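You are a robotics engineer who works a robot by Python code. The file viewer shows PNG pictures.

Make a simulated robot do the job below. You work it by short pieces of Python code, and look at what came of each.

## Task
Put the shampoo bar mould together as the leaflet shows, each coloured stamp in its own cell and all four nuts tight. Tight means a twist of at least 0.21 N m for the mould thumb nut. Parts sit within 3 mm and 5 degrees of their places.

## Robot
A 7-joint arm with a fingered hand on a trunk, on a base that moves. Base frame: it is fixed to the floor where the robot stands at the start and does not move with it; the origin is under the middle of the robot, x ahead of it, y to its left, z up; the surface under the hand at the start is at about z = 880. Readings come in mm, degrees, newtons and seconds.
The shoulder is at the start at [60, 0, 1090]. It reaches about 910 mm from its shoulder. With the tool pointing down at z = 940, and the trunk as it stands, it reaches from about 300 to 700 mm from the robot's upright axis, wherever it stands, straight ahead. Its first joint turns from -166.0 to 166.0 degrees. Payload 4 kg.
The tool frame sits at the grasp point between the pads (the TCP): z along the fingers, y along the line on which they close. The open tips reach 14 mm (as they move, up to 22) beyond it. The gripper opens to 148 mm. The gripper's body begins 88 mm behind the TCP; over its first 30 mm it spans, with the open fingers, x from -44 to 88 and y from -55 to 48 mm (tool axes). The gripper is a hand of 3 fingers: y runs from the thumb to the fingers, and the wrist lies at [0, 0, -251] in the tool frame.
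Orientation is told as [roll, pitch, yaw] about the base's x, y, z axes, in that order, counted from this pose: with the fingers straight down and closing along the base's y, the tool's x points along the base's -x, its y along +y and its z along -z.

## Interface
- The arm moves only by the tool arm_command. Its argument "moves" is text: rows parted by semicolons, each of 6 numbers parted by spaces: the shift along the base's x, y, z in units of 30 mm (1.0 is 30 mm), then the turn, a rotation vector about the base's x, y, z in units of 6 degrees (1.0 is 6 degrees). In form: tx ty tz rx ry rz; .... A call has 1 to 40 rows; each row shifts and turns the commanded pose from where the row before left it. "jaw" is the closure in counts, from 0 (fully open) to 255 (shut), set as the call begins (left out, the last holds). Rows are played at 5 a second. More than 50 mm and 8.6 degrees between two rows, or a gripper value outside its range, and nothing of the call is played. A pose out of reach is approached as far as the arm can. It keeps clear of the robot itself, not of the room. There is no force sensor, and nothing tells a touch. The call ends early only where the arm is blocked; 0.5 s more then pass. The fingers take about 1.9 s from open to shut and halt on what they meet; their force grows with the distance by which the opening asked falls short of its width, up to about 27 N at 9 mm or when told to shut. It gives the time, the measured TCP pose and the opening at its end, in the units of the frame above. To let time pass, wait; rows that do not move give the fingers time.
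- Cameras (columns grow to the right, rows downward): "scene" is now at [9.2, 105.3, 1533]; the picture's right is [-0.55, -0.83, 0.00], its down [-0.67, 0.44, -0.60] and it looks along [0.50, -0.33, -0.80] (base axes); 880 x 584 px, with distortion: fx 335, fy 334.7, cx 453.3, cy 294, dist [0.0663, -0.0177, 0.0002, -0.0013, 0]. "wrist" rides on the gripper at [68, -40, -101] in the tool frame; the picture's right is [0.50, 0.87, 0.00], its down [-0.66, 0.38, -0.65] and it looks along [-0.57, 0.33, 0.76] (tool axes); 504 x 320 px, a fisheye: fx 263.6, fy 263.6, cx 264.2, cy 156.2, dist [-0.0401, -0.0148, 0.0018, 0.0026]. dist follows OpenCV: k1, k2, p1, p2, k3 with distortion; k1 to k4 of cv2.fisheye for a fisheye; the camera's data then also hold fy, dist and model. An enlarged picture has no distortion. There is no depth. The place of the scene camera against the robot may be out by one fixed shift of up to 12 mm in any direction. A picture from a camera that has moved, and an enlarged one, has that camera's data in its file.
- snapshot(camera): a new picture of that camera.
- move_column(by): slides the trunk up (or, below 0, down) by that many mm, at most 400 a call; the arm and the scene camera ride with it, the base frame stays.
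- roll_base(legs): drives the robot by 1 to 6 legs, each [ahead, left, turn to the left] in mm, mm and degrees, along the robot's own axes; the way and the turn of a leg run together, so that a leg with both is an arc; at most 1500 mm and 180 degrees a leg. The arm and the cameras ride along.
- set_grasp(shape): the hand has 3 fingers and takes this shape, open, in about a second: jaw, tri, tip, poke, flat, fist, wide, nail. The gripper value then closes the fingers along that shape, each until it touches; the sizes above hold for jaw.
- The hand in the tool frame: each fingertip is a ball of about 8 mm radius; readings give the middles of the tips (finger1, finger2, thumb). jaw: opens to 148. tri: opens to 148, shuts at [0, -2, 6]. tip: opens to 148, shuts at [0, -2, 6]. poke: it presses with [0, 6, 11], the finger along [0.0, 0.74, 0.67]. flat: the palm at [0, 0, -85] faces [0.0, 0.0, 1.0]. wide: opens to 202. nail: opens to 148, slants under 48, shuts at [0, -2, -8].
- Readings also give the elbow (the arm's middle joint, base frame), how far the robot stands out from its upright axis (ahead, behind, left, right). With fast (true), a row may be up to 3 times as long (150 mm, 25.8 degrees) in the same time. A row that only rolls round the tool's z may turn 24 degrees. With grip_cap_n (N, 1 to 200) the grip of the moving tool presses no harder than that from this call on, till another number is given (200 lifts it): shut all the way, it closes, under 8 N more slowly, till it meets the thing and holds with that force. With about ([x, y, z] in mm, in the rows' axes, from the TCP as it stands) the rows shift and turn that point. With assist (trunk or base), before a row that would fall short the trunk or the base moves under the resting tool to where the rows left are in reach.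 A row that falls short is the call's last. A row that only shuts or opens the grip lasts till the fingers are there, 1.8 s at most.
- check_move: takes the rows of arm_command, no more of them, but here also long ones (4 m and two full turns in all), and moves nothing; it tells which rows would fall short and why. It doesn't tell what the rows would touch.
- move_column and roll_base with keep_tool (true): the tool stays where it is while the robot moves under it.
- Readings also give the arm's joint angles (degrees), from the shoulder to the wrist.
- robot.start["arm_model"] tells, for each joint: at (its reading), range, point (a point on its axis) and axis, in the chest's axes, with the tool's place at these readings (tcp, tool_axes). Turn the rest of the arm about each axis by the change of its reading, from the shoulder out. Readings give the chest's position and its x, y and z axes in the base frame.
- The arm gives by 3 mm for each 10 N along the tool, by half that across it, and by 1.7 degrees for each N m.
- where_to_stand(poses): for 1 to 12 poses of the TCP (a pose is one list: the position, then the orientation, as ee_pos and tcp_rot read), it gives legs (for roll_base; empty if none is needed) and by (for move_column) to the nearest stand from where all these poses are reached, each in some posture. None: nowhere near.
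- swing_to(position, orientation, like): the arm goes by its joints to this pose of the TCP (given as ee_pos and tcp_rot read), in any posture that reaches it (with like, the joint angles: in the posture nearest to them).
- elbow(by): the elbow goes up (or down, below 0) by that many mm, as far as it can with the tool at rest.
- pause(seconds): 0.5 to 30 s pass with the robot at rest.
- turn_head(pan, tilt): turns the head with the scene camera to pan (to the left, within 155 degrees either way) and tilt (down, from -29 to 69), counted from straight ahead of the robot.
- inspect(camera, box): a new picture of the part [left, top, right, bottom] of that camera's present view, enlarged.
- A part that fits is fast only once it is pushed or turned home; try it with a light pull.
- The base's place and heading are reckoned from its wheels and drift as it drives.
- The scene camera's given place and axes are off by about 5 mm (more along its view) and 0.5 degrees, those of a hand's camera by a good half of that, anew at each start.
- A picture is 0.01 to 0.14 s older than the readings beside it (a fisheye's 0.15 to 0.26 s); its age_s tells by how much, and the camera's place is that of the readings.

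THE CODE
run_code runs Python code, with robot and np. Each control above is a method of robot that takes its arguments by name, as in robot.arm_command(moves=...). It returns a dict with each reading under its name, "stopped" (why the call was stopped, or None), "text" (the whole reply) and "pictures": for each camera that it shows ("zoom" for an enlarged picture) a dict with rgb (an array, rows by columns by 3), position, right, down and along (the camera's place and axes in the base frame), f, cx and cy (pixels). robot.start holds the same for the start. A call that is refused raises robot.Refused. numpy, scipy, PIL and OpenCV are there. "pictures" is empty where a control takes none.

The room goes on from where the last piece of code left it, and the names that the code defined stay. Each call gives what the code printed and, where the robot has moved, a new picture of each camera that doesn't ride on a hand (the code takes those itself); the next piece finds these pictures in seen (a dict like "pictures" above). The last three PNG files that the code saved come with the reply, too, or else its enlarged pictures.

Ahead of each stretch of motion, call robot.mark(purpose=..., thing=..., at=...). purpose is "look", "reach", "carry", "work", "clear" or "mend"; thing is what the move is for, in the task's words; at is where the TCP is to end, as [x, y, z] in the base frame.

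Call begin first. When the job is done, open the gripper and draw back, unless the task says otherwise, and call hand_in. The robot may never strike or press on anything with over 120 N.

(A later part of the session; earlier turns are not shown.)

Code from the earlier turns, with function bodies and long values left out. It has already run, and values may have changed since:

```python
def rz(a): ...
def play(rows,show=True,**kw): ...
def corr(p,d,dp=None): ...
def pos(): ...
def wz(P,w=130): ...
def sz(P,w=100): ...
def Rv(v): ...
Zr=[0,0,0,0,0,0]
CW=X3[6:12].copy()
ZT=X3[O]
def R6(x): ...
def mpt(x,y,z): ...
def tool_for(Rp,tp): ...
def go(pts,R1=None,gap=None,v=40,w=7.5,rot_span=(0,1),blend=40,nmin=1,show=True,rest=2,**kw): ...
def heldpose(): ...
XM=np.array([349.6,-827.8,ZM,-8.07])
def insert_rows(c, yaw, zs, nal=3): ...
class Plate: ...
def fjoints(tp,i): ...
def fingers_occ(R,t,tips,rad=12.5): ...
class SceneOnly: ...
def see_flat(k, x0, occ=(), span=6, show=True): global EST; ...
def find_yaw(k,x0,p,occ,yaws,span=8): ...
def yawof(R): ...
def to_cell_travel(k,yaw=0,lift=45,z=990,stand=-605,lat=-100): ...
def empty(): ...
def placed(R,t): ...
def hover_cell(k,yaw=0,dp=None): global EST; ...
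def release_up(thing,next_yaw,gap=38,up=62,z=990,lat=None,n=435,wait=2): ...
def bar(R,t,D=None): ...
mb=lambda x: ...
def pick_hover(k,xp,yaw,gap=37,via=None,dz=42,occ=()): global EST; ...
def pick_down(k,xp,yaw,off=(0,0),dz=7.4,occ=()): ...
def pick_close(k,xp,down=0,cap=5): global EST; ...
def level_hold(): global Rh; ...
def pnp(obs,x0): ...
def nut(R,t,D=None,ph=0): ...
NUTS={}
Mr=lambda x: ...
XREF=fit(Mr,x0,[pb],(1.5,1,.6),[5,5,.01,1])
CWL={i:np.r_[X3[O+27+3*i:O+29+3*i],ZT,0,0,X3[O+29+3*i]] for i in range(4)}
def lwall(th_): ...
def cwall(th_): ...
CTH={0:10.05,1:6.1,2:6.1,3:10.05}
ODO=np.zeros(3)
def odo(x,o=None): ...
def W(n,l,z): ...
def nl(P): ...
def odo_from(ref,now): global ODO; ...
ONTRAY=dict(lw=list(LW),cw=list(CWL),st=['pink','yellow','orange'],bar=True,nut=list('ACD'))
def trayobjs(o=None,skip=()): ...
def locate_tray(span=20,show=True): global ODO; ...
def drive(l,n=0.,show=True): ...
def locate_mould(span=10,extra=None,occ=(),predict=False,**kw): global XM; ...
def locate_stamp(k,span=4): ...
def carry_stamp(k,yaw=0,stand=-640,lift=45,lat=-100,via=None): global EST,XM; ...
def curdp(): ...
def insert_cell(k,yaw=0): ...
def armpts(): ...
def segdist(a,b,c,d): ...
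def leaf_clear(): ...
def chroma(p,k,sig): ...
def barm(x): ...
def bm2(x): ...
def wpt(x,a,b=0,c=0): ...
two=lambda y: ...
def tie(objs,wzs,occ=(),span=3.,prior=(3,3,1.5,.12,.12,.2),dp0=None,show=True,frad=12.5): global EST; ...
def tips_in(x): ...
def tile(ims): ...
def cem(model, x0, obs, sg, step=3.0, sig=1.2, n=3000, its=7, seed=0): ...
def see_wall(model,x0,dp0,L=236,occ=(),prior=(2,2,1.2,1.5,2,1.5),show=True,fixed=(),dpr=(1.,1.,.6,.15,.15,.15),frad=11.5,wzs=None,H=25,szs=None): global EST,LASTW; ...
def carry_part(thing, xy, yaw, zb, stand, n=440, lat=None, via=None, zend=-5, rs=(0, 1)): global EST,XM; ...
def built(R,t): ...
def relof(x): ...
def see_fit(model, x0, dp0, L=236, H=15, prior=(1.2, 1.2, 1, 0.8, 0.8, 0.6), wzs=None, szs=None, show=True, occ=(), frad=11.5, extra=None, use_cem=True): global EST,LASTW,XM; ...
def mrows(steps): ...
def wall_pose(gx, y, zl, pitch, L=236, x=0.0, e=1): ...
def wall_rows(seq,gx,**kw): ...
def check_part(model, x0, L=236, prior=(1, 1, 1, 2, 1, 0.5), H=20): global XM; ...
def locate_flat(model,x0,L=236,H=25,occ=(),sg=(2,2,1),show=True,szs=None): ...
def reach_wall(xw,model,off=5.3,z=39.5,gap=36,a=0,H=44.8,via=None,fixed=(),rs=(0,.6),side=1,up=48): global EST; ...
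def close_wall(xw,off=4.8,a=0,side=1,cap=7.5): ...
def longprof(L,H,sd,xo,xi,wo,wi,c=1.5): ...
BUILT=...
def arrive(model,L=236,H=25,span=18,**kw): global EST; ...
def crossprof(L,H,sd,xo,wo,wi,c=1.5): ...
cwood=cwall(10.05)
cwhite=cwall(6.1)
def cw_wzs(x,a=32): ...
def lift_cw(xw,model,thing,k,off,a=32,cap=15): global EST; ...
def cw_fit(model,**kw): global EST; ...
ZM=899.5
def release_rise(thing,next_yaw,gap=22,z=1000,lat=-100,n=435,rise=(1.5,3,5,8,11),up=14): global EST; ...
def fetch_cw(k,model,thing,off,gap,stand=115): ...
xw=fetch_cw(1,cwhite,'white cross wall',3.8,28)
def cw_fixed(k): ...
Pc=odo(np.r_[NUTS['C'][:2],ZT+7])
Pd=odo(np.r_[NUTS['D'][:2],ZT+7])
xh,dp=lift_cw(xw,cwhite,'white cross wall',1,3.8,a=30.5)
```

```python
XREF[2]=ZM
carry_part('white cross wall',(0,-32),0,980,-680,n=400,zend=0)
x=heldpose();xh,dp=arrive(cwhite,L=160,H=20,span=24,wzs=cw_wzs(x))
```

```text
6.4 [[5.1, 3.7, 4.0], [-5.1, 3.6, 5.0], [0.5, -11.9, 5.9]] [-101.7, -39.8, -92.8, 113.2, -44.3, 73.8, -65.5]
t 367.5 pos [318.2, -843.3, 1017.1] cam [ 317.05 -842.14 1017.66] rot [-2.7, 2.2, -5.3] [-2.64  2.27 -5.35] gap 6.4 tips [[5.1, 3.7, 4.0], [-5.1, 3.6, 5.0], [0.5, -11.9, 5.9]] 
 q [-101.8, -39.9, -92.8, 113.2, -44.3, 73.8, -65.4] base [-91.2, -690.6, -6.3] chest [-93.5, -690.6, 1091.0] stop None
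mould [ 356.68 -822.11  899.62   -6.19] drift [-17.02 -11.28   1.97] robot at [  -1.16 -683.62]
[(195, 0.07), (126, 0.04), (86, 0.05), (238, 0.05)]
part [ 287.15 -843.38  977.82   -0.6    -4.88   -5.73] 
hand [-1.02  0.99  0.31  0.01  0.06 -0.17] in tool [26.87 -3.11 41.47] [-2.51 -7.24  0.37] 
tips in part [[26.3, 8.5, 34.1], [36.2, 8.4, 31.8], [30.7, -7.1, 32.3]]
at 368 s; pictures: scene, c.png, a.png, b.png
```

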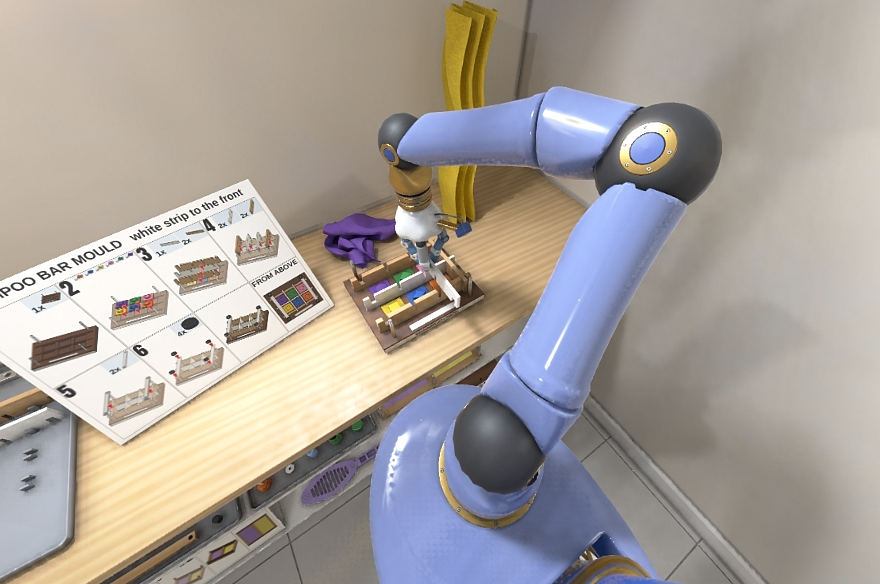

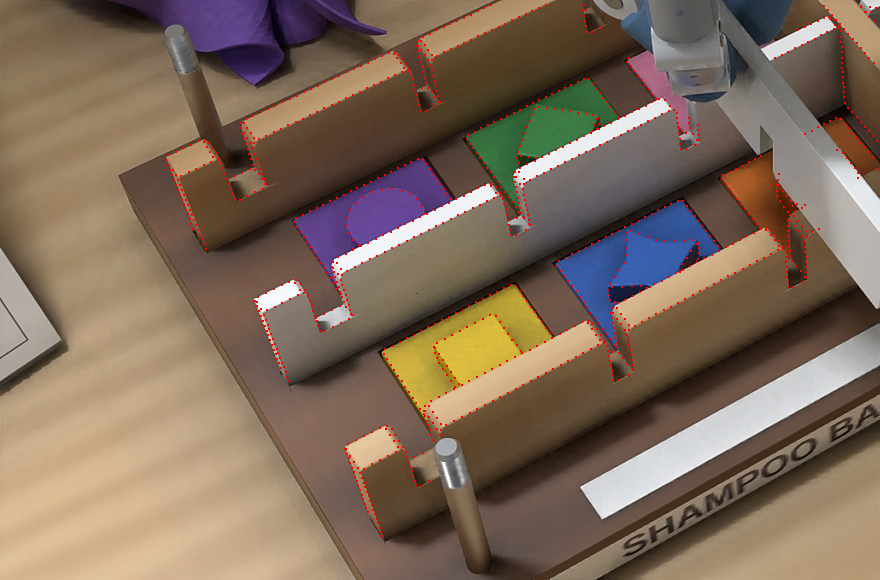

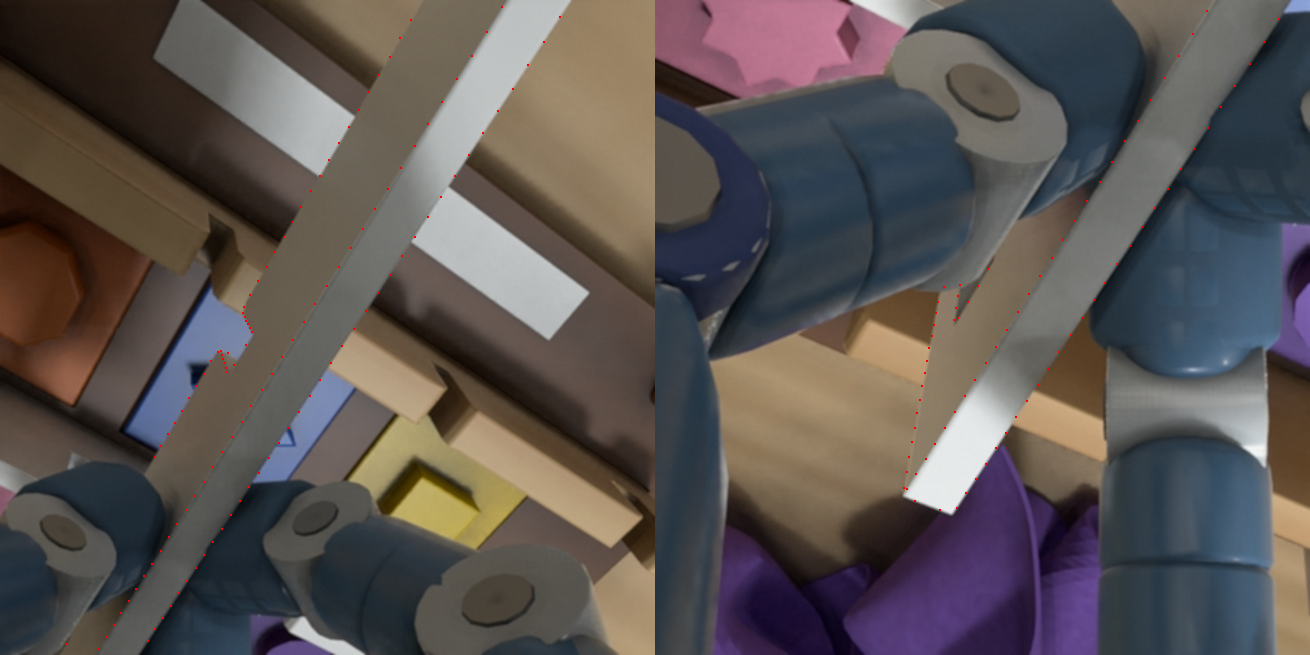

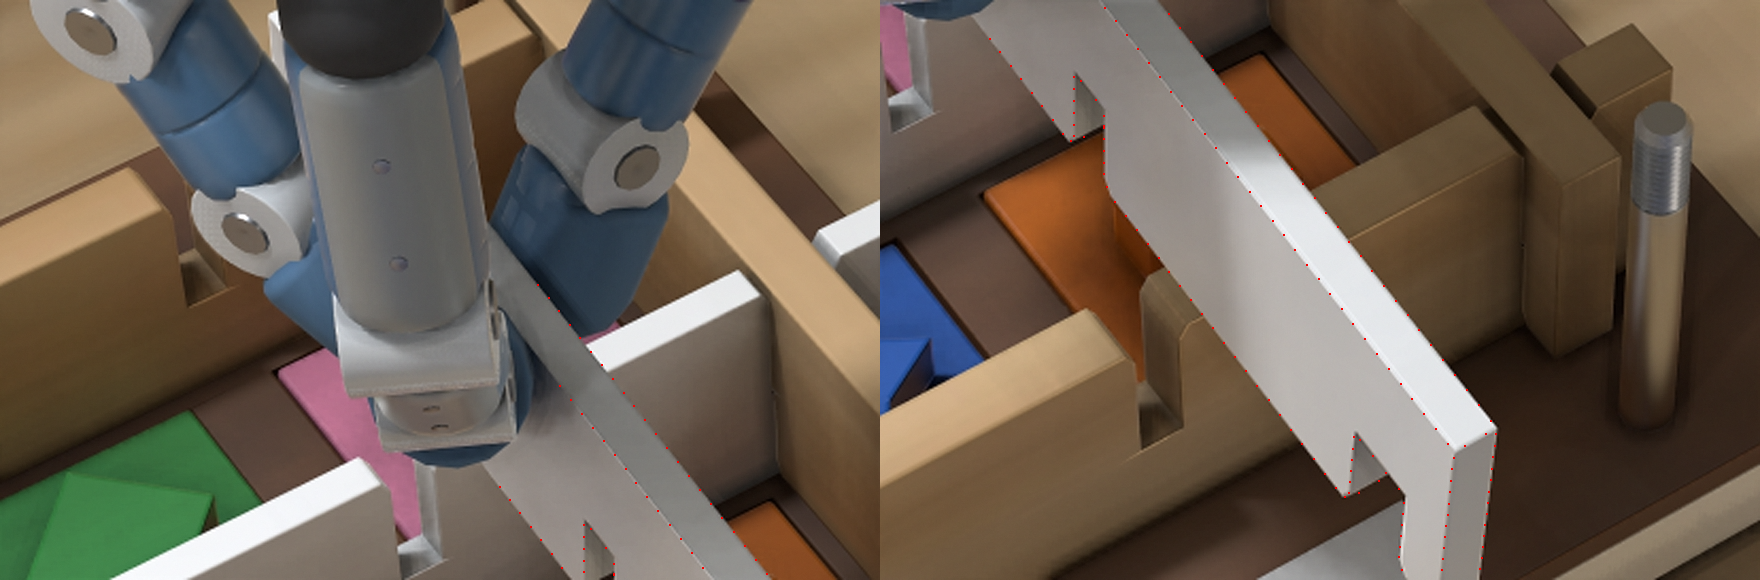

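```python
Rg,tg=tool_for(rz(XM[3])@Rv([0,.9,0]),mpt(0,-32,44.5))
go([tg+[0,0,22],tg],Rg,v=20,w=3,rot_span=(0,.6),blend=18)
xh,dp,rel=cw_fit(cwhite,prior=(1.5,1.2,1.5,1.2,2,.8))
```

```text
t 369.5 pos [388.4, -854.2, 979.9] cam [ 388.02 -854.19  980.1 ] rot [-2.8, 8.2, -5.8] [-2.69  8.15 -5.87] gap 6.4 tips [[5.1, 3.7, 4.0], [-5.1, 3.6, 5.0], [0.5, -11.9, 5.9]] 
 q [-122.5, -50.3, -107.7, 94.9, -49.0, 81.9, -66.0] base [-91.2, -690.3, -6.3] chest [-93.3, -690.1, 1091.0] stop None
[(655, 0.14), (113, 0.04), (735, 0.11), (625, 0.08), (1850, 0.14)]
mould [ 356.76 -822.15  899.33   -6.22] hand [-1.7   1.15 -0.24  0.05 -0.4  -0.11] 
in tool [26.8  -3.17 41.31] [-2.48 -7.17  0.32] 
in mould frame [  0.65 -32.68  43.4   -0.12   0.59   0.11] ends [[80.64, -32.53, 42.58], [-79.35, -32.83, 44.22]]
at 370 s; pictures: scene, a.png, b.png
```

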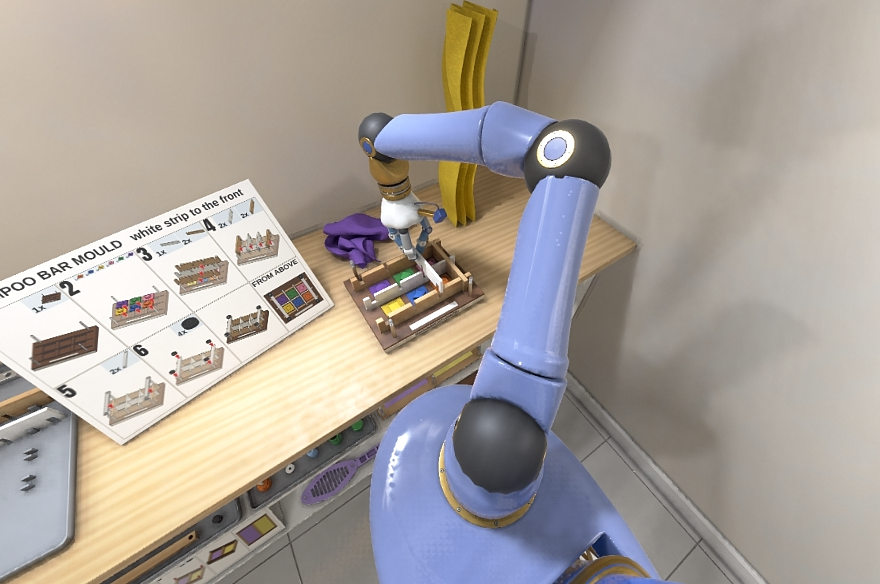

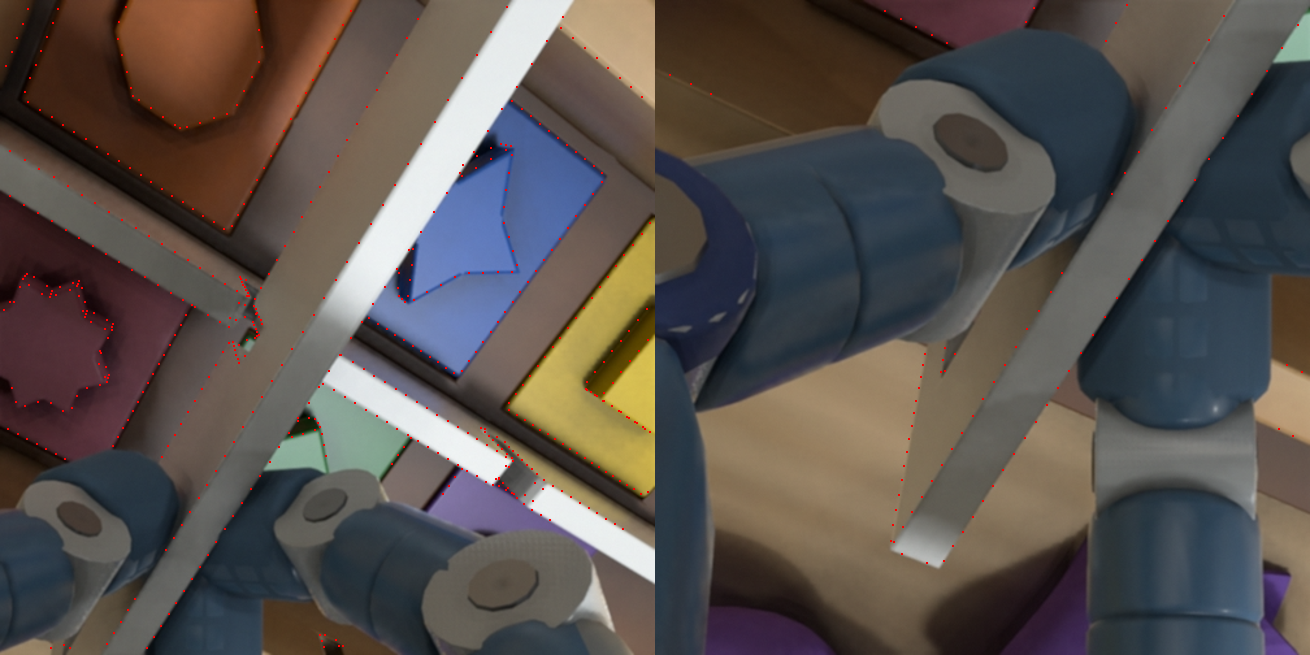

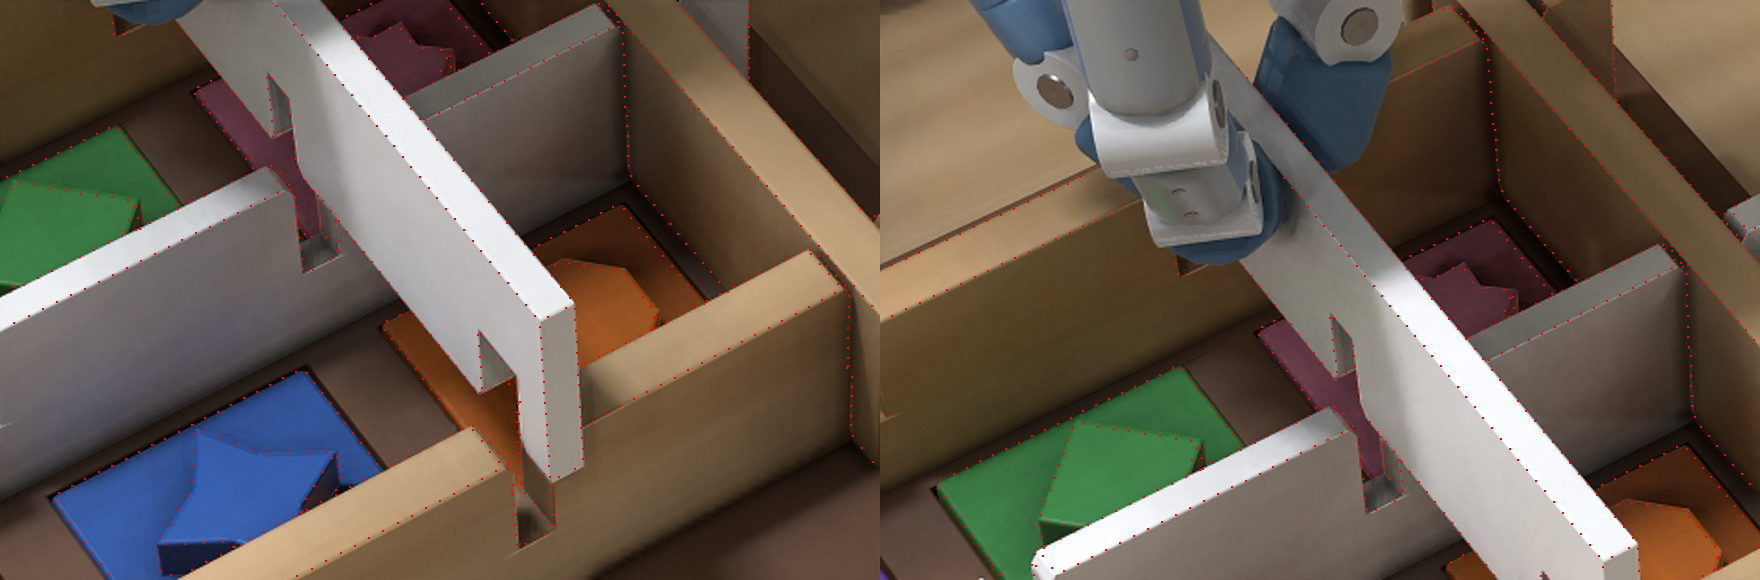

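```python
play(insert_rows((0,-31.9),0,[41.5,37,31.5,26.5,23,20,17,14.5,13],nal=2)+[Zr,Zr])
xh,dp,rel=cw_fit(cwhite,prior=(1.2,1.2,2,1.2,1.5,.8))
```

```text
t 371.8 pos [386.9, -853.0, 951.3] cam [ 385.87 -851.97  951.15] rot [-2.5, 7.5, -6.0] [-2.58  7.53 -5.91] gap 6.4 tips [[5.1, 3.7, 4.0], [-5.1, 3.6, 5.0], [0.5, -11.9, 5.9]] 
 q [-122.5, -52.3, -109.3, 97.7, -51.6, 77.8, -64.2] base [-91.2, -690.3, -6.3] chest [-93.4, -690.1, 1091.0] stop None
[(442, 0.1), (118, 0.05), (607, 0.11), (664, 0.11), (1721, 0.15)]
mould [ 356.85 -822.13  899.3    -6.22] hand [ 0.17 -0.01 -2.03  0.11 -0.53 -0.03] 
in tool [27.16 -3.39 40.82] [-2.44 -7.04  0.32] 
in mould frame [  0.36 -31.79  12.79   0.01  -0.04   0.13] ends [[80.36, -31.6, 12.85], [-79.64, -31.97, 12.73]]
at 372 s; pictures: scene, a.png, b.png
```

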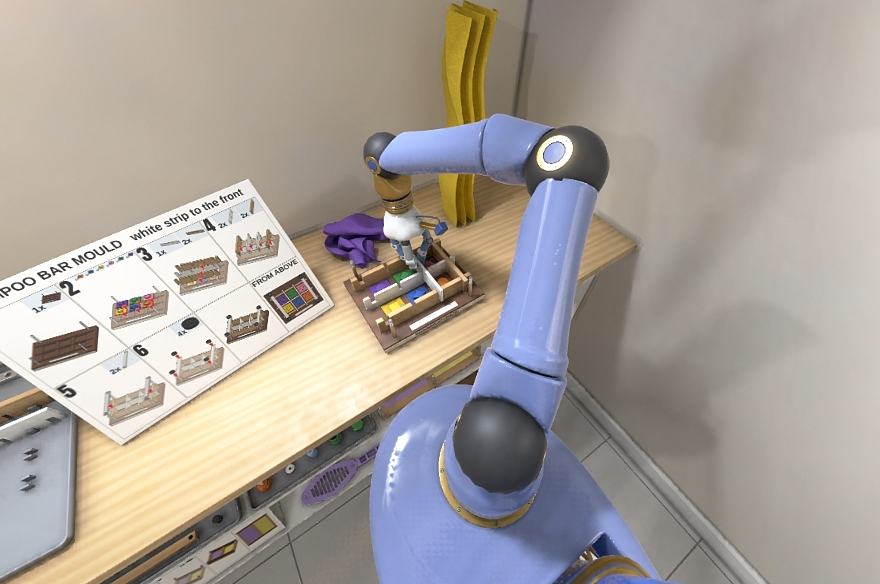

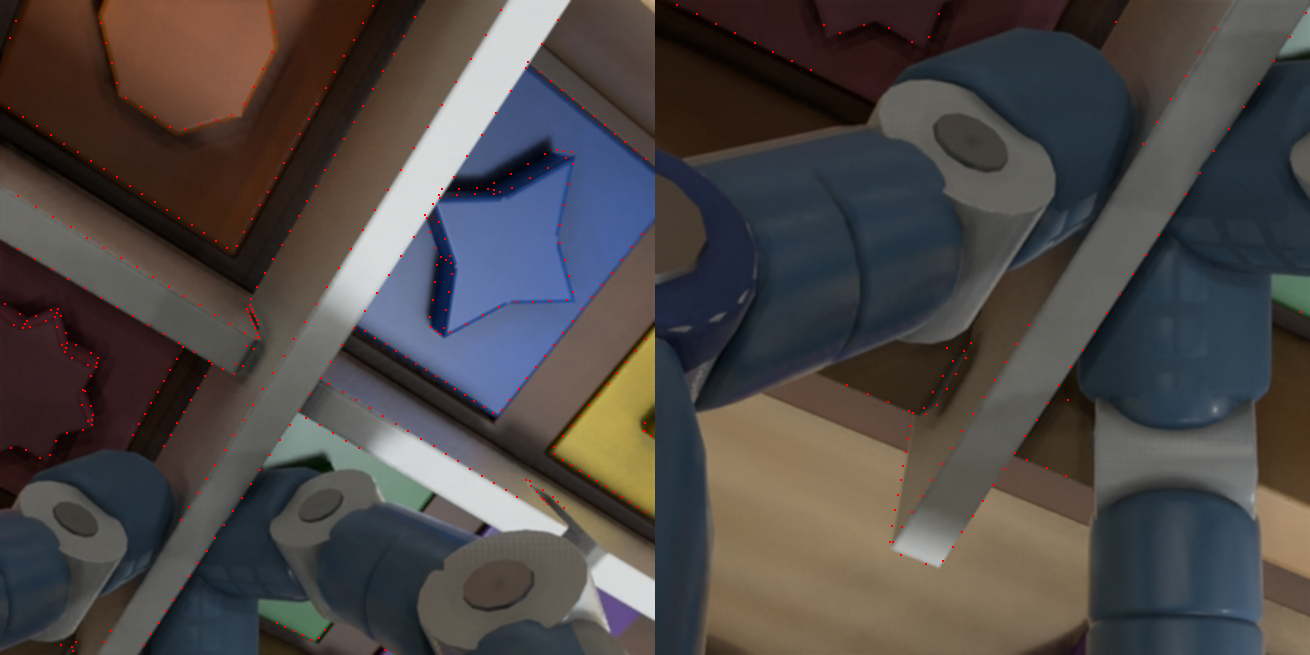

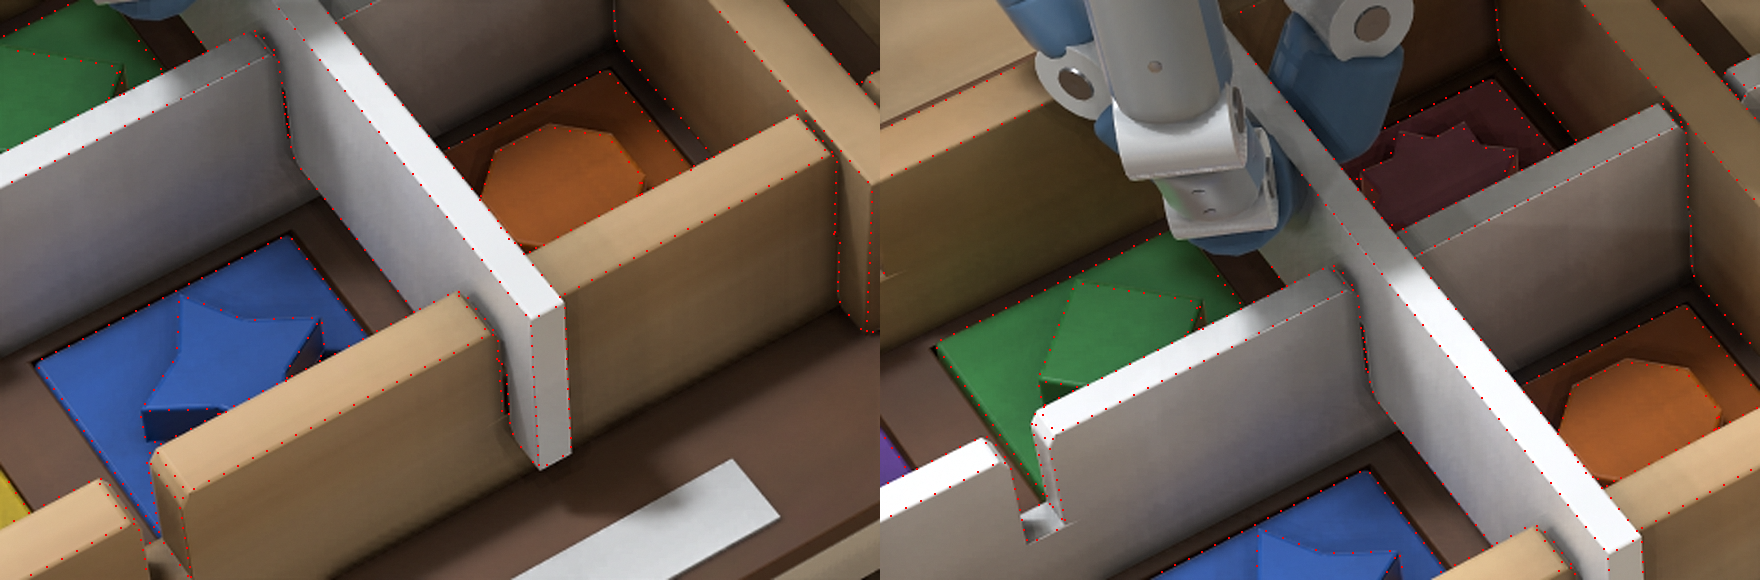

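```python
play(insert_rows((.2,-31.9),0,[10.5,7,4,2.3],nal=2)+[Zr])
release_rise('white cross wall',CWL[2][5]+ODO[2],gap=19,lat=-110,up=25)
XM[2]=ZM;locate_mould(span=1.5,occ=[Plate()],pockets=[],grooves=[],extra=built)
r_=check_part(cwhite,[0,-32,.7,0,0,0],L=160,prior=(1,1,1,1.5,1,.5))
```

```text
t 372.9 pos [386.5, -852.5, 939.4] cam [ 385.9  -852.32  938.46] rot [-2.5, 7.6, -5.8] [-2.58  7.52 -5.77] gap 6.4 tips [[5.1, 3.7, 4.0], [-5.1, 3.6, 5.0], [0.5, -11.9, 5.9]] 
 q [-122.7, -53.1, -110.1, 98.5, -52.5, 76.6, -63.6] base [-91.2, -690.3, -6.3] chest [-93.3, -690.1, 1091.0] stop None
t 377.2 pos [329.1, -847.8, 1002.4] cam [ 328.37 -845.56 1002.08] rot [0.1, 0.4, 81.6] [ 0.07  0.31 81.56] gap 19.9 tips [[14.8, 9.7, 5.6], [-14.6, 9.7, 6.6], [-0.6, -16.6, 5.8]] 
 q [-102.2, -59.6, -82.8, 113.5, -59.5, 84.3, -141.9] base [-91.2, -690.3, -6.3] chest [-93.4, -690.1, 1091.1] stop None
mould [ 356.71 -822.1   899.55   -6.19] drift [-16.92 -11.23   1.97] robot at [  -1.15 -683.16]
[(306, 0.11), (548, 0.12), (1544, 0.14)]
rel [  0.35 -31.74   0.98  -0.03   0.02  -0.07] sd [0.53 0.26 0.75 0.1  0.2  0.08] mould [ 356.74 -822.24  899.48   -6.22]
at 377 s; pictures: scene, c.png, b.png
```

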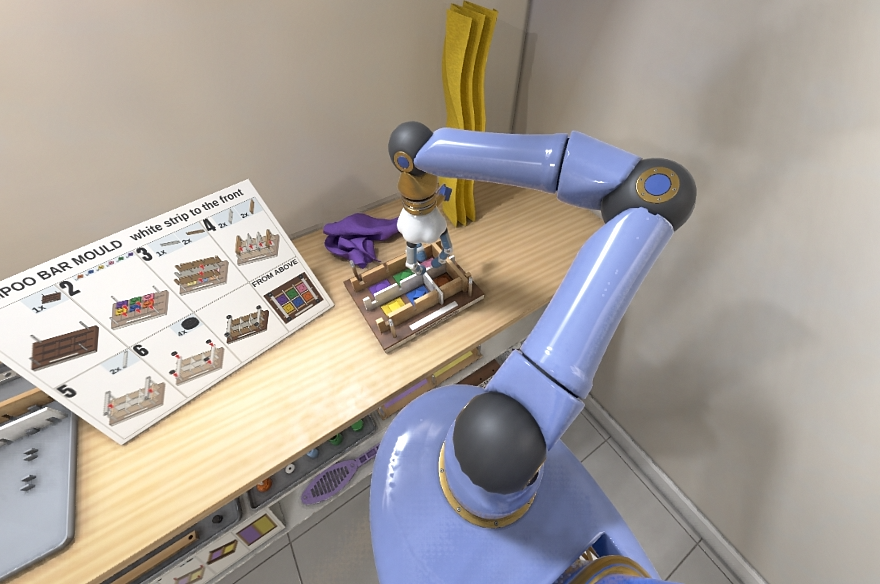

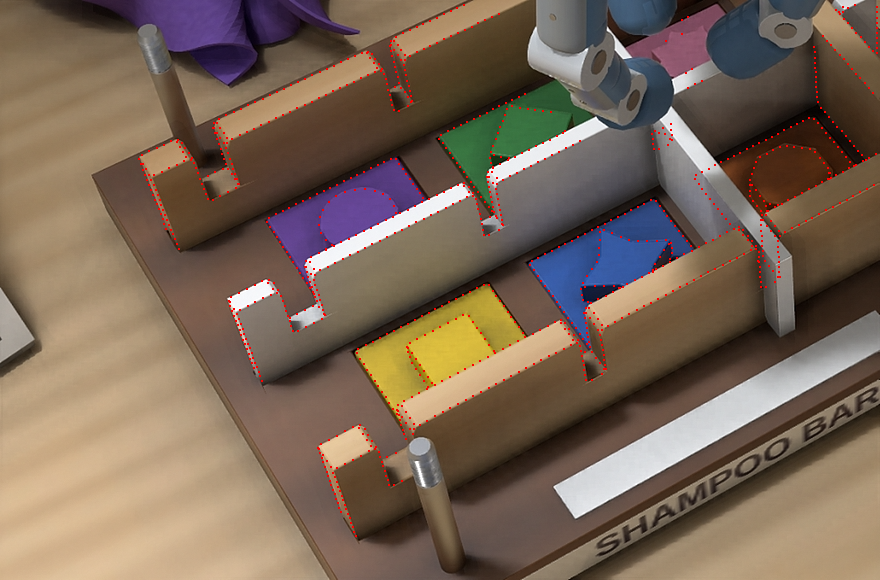

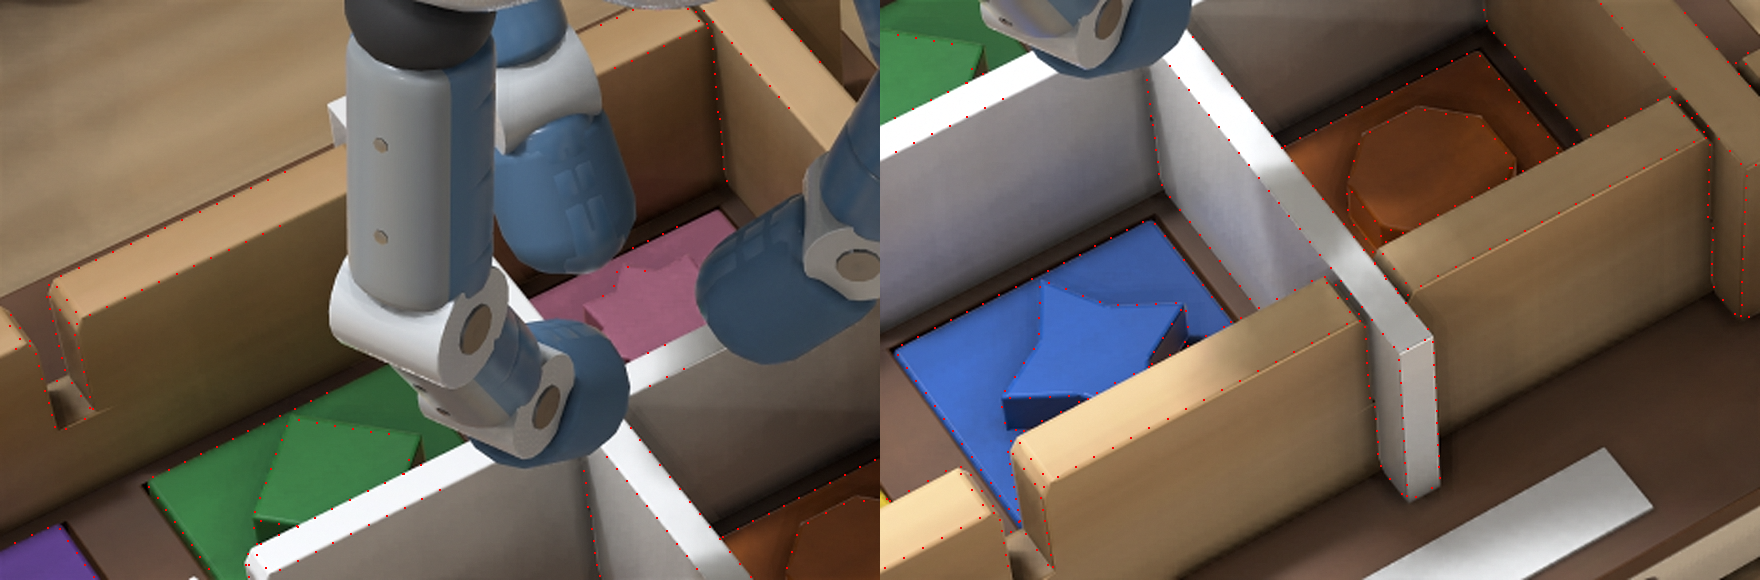

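```python
BUILT.append((cwhite,np.array([.3,-31.8,.8,0,0,0])))
xw=fetch_cw(2,cwhite,'white cross wall',3.8,28)
```

```text
t 382.1 pos [418.2, -54.0, 1002.3] cam [ 417.27  -51.87 1000.16] rot [0.1, 0.3, 81.3] [ 0.14  0.37 81.21] gap 19.9 tips [[14.8, 9.7, 5.6], [-14.6, 9.7, 6.6], [-0.6, -16.6, 5.8]] 
 q [-102.2, -59.6, -82.8, 113.5, -59.5, 84.4, -141.8] base [-3.9, 106.8, -6.6] chest [-2.2, 106.5, 1091.7] stop None
drift [-23.85  -7.76   2.27] robot at [  9.53 115.9 ] heading -0.5698008210526262
[(173, 0.07), (70, 0.06)]
fit [534.73 -93.28  82.2 ] sd [0.05 0.04 0.05]
shift [-0.25  0.1   0.16]
at 382 s; pictures: scene, c.png, b.png
```

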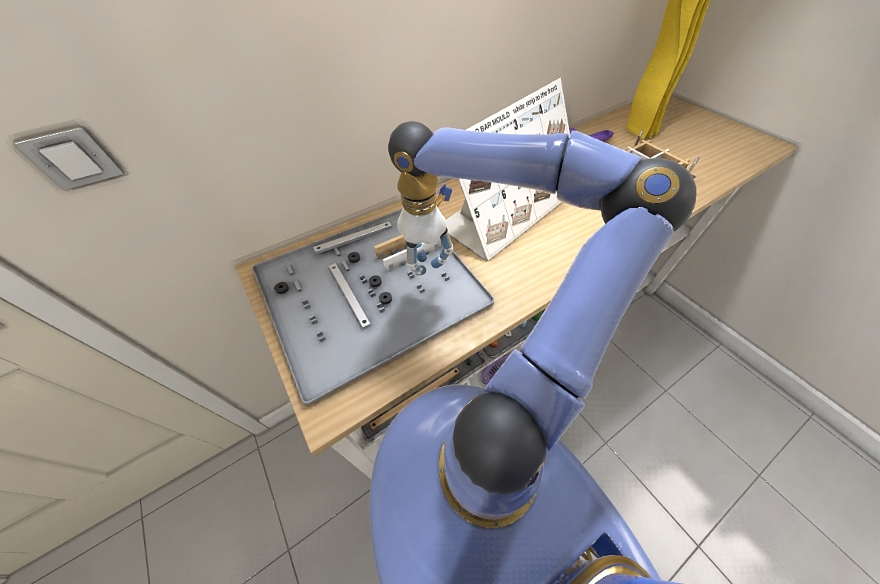

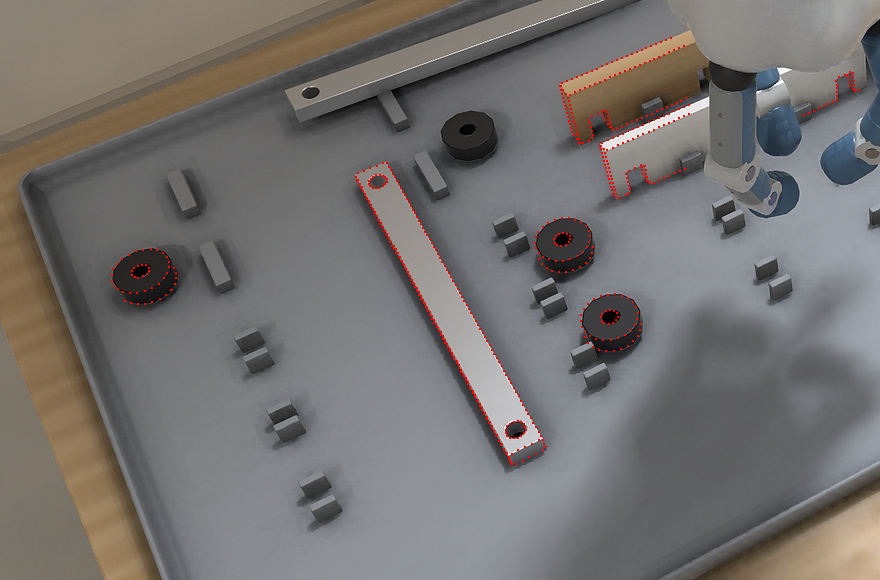

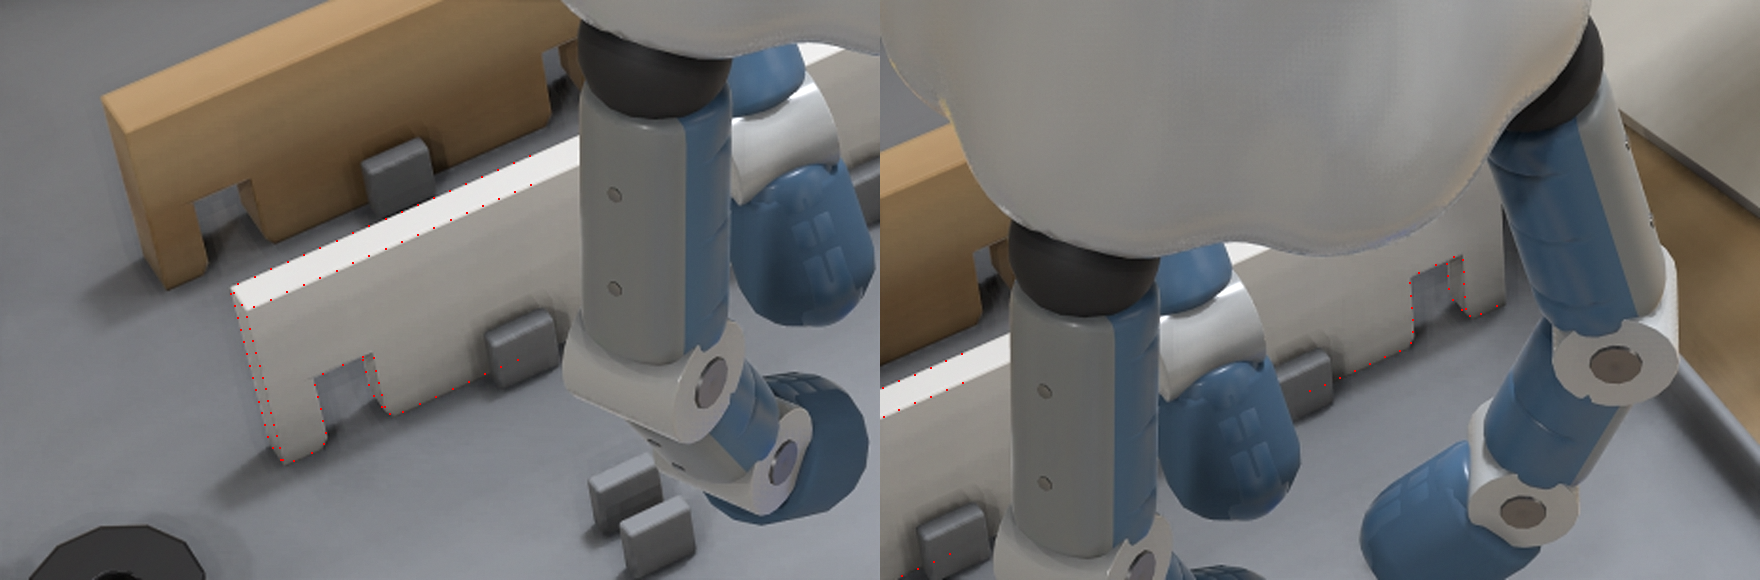

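```python
dp=reach_wall(xw,cwhite,off=4.6,z=39.3,gap=29,a=31,H=30,up=45,fixed=cw_fixed(2));leaf_clear()
```

```text
t 384.6 pos [536.0, -63.9, 923.6] cam [534.67 -62.09 923.  ] rot [0.1, 0.1, 82.4] [ 0.04  0.03 82.36] gap 29.6 tips [[19.0, 10.8, 6.4], [-18.4, 11.1, 6.0], [0.6, -22.1, 5.5]] 
 q [-122.9, -68.5, -98.8, 91.7, -68.6, 81.3, -147.7] base [-3.9, 106.7, -6.6] chest [-2.1, 106.3, 1091.7] stop None
[(184, 0.04), (129, 0.06)]
hand [-1.23 -1.15  0.07  0.02  0.09  0.03] sd [0.07 0.17 0.26]
tool in wall [29.58  5.35 40.71] [[10.5, 16.1, 34.3], [47.9, 16.5, 34.7], [29.1, -16.7, 35.2]] 0.18810684942172884
axis distance to leaflet: forearm 173 hand 168 camera 81
at 385 s; pictures: scene, a.png
```

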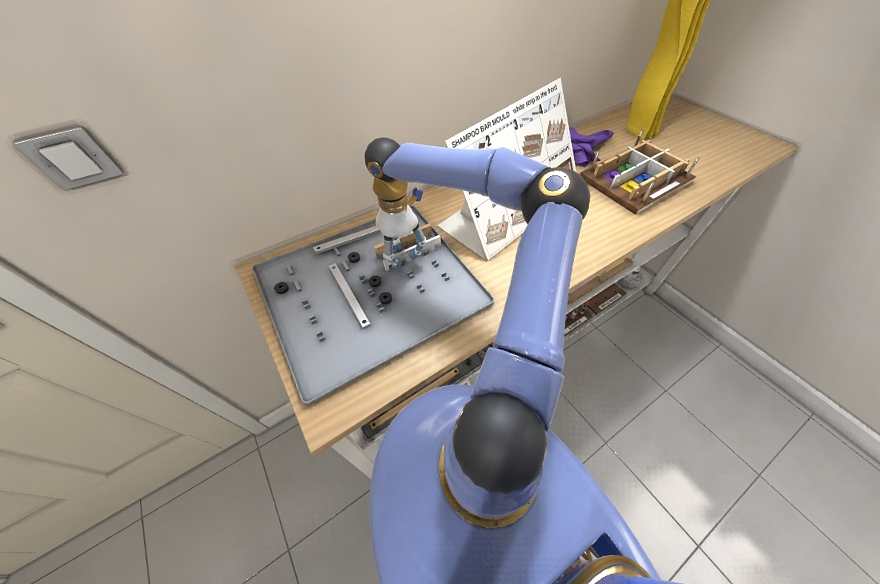

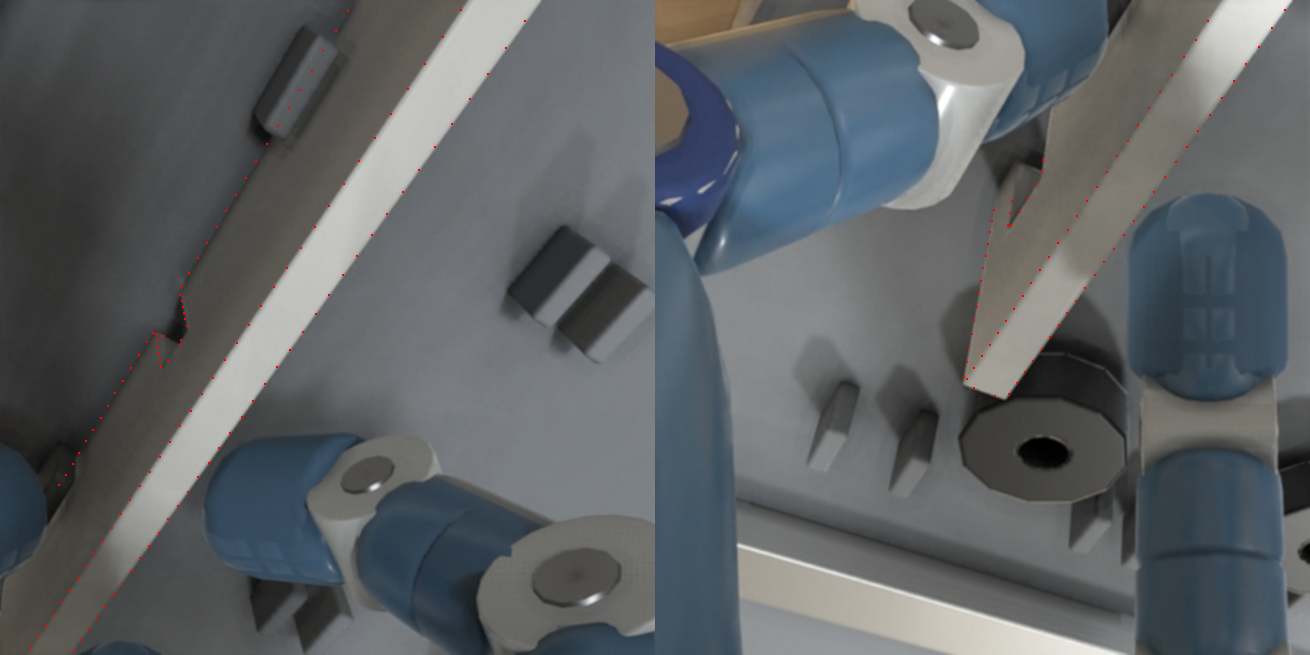

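```python
def close_wall(xw,off=4.8,a=0,side=1,cap=7.5,z=39.):
    cur=(pos()-xw[:3])@R6(xw);d=R6(xw)@[a-cur[0],side*off-cur[1],z-cur[2]]
    play([np.r_[d,0,0,0],Zr,Zr,Zr,Zr],jaw=255,grip_cap_n=cap)
xh,dp=lift_cw(xw,cwhite,'white cross wall',2,3.8,a=30.5,cap=18)
```

```text
t 386.0 pos [537.1, -62.6, 921.1] cam [537.22 -63.16 921.76] rot [0.1, 0.1, 82.4] [ 0.05  0.06 82.38] gap 7.1 tips [[7.0, 5.1, 5.9], [-9.1, 6.7, 5.5], [0.4, -15.6, 6.4]] 
 q [-123.3, -68.7, -99.0, 91.5, -68.8, 81.1, -147.5] base [-3.9, 106.7, -6.6] chest [-2.1, 106.3, 1091.7] stop None
[[21.8, 7.8, 33.6], [37.9, 9.4, 34.0], [28.5, -12.9, 33.0]]
t 387.9 pos [538.8, -62.6, 971.3] cam [537.16 -62.99 970.73] rot [0.1, 0.0, 82.4] [ 0.02  0.07 82.39] gap 5.6 tips [[6.3, 3.3, 5.0], [-4.6, 4.4, 4.1], [0.3, -12.1, 5.8]] 
 q [-123.2, -65.1, -95.5, 88.5, -64.9, 85.6, -149.5] base [-3.9, 106.7, -6.6] chest [-2.1, 106.3, 1091.7] stop None
[(193, 0.03), (111, 0.04), (190, 0.07), (203, 0.07)]
part [534.97 -93.3  932.94   1.34   2.69  82.6 ] 
hand [-1.15  0.6  -0.24  0.11  0.29  0.04] in tool [30.78 -3.25 37.53] [-2.52 -0.97 -0.17] 
tips in part [[25.0, 7.9, 31.8], [36.0, 9.0, 32.5], [31.0, -7.5, 31.6]]
at 388 s; pictures: scene, a.png, b.png
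```

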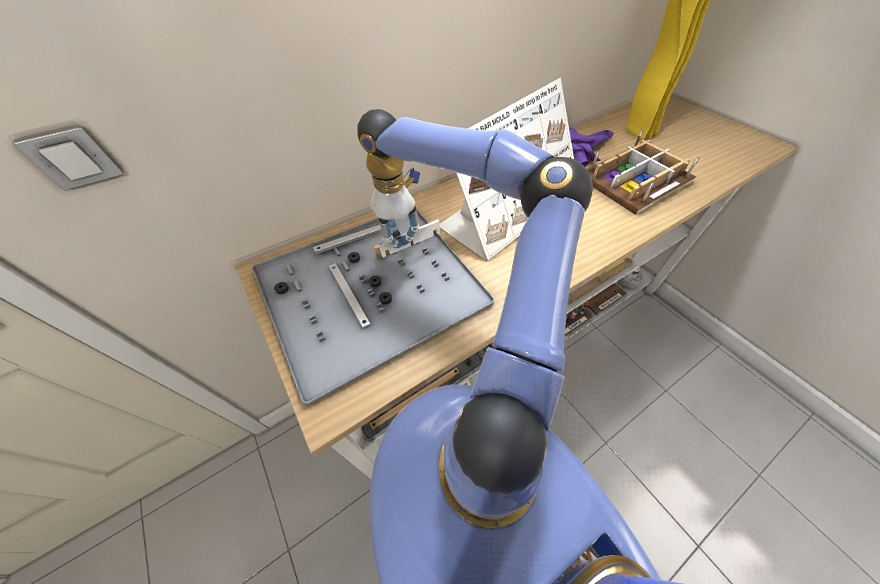

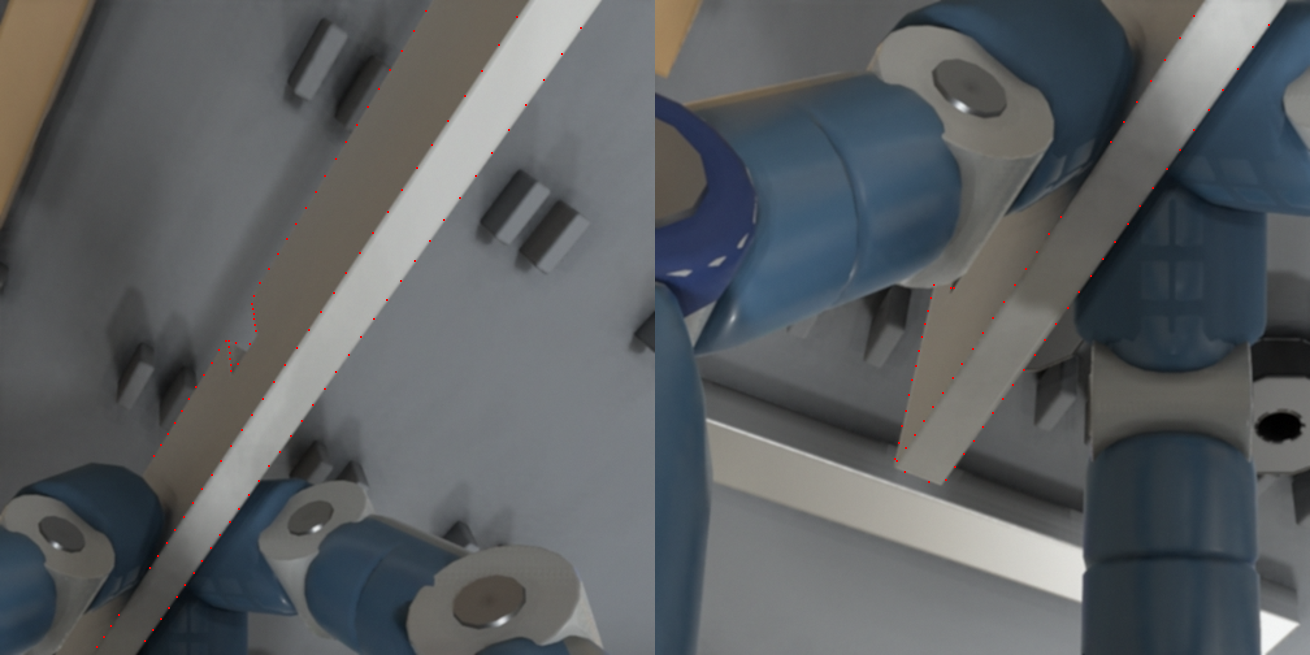

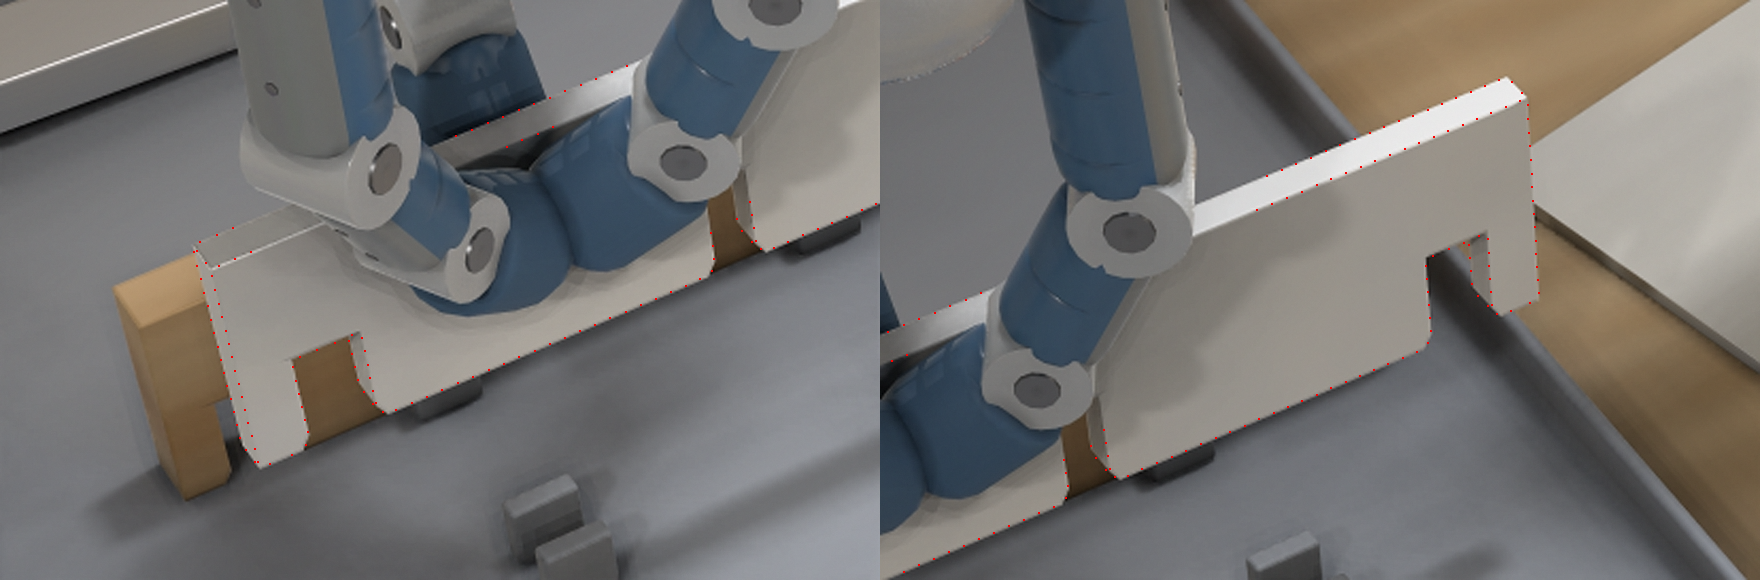

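```python
carry_part('white cross wall',(0,32),0,982,-625,n=400,zend=0)
x=heldpose();xh,dp=arrive(cwhite,L=160,H=20,span=24,wzs=cw_wzs(x))
```

```text
5.6 [[5.5, 3.9, 4.8], [-4.6, 4.4, 4.1], [0.3, -12.1, 5.8]] [-100.9, -40.5, -90.7, 114.7, -45.3, 73.2, -62.7]
t 396.4 pos [326.4, -776.8, 1018.3] cam [ 325.99 -775.06 1019.32] rot [-2.7, 1.1, -6.1] [-2.62  1.08 -6.13] gap 0.0 tips [[5.1, 1.8, 7.2], [-5.0, 1.9, 6.0], [-0.8, -6.8, 5.5]] 
 q [-101.1, -40.5, -90.8, 114.5, -45.3, 73.3, -62.8] base [-83.5, -631.0, -6.6] chest [-84.5, -631.0, 1094.1] stop None
mould [ 361.55 -824.37  899.44   -5.81] drift [-17.48 -16.01   2.35] robot at [  -2.91 -618.63]
[(85, 0.13), (49, 0.09), (33, 0.06), (65, 0.06)]
part [ 293.61 -774.99  981.99   -1.83    1.15   -6.79] 
hand [-1.69  0.45 -0.41 -0.02  0.    0.04] in tool [29.77 -1.9  37.62] [-0.7  -0.14  0.72] 
tips in part [[24.7, 4.4, 30.3], [34.8, 4.6, 31.5], [30.7, -4.1, 32.1]]
at 396 s; pictures: scene, c.png, a.png, b.png
```

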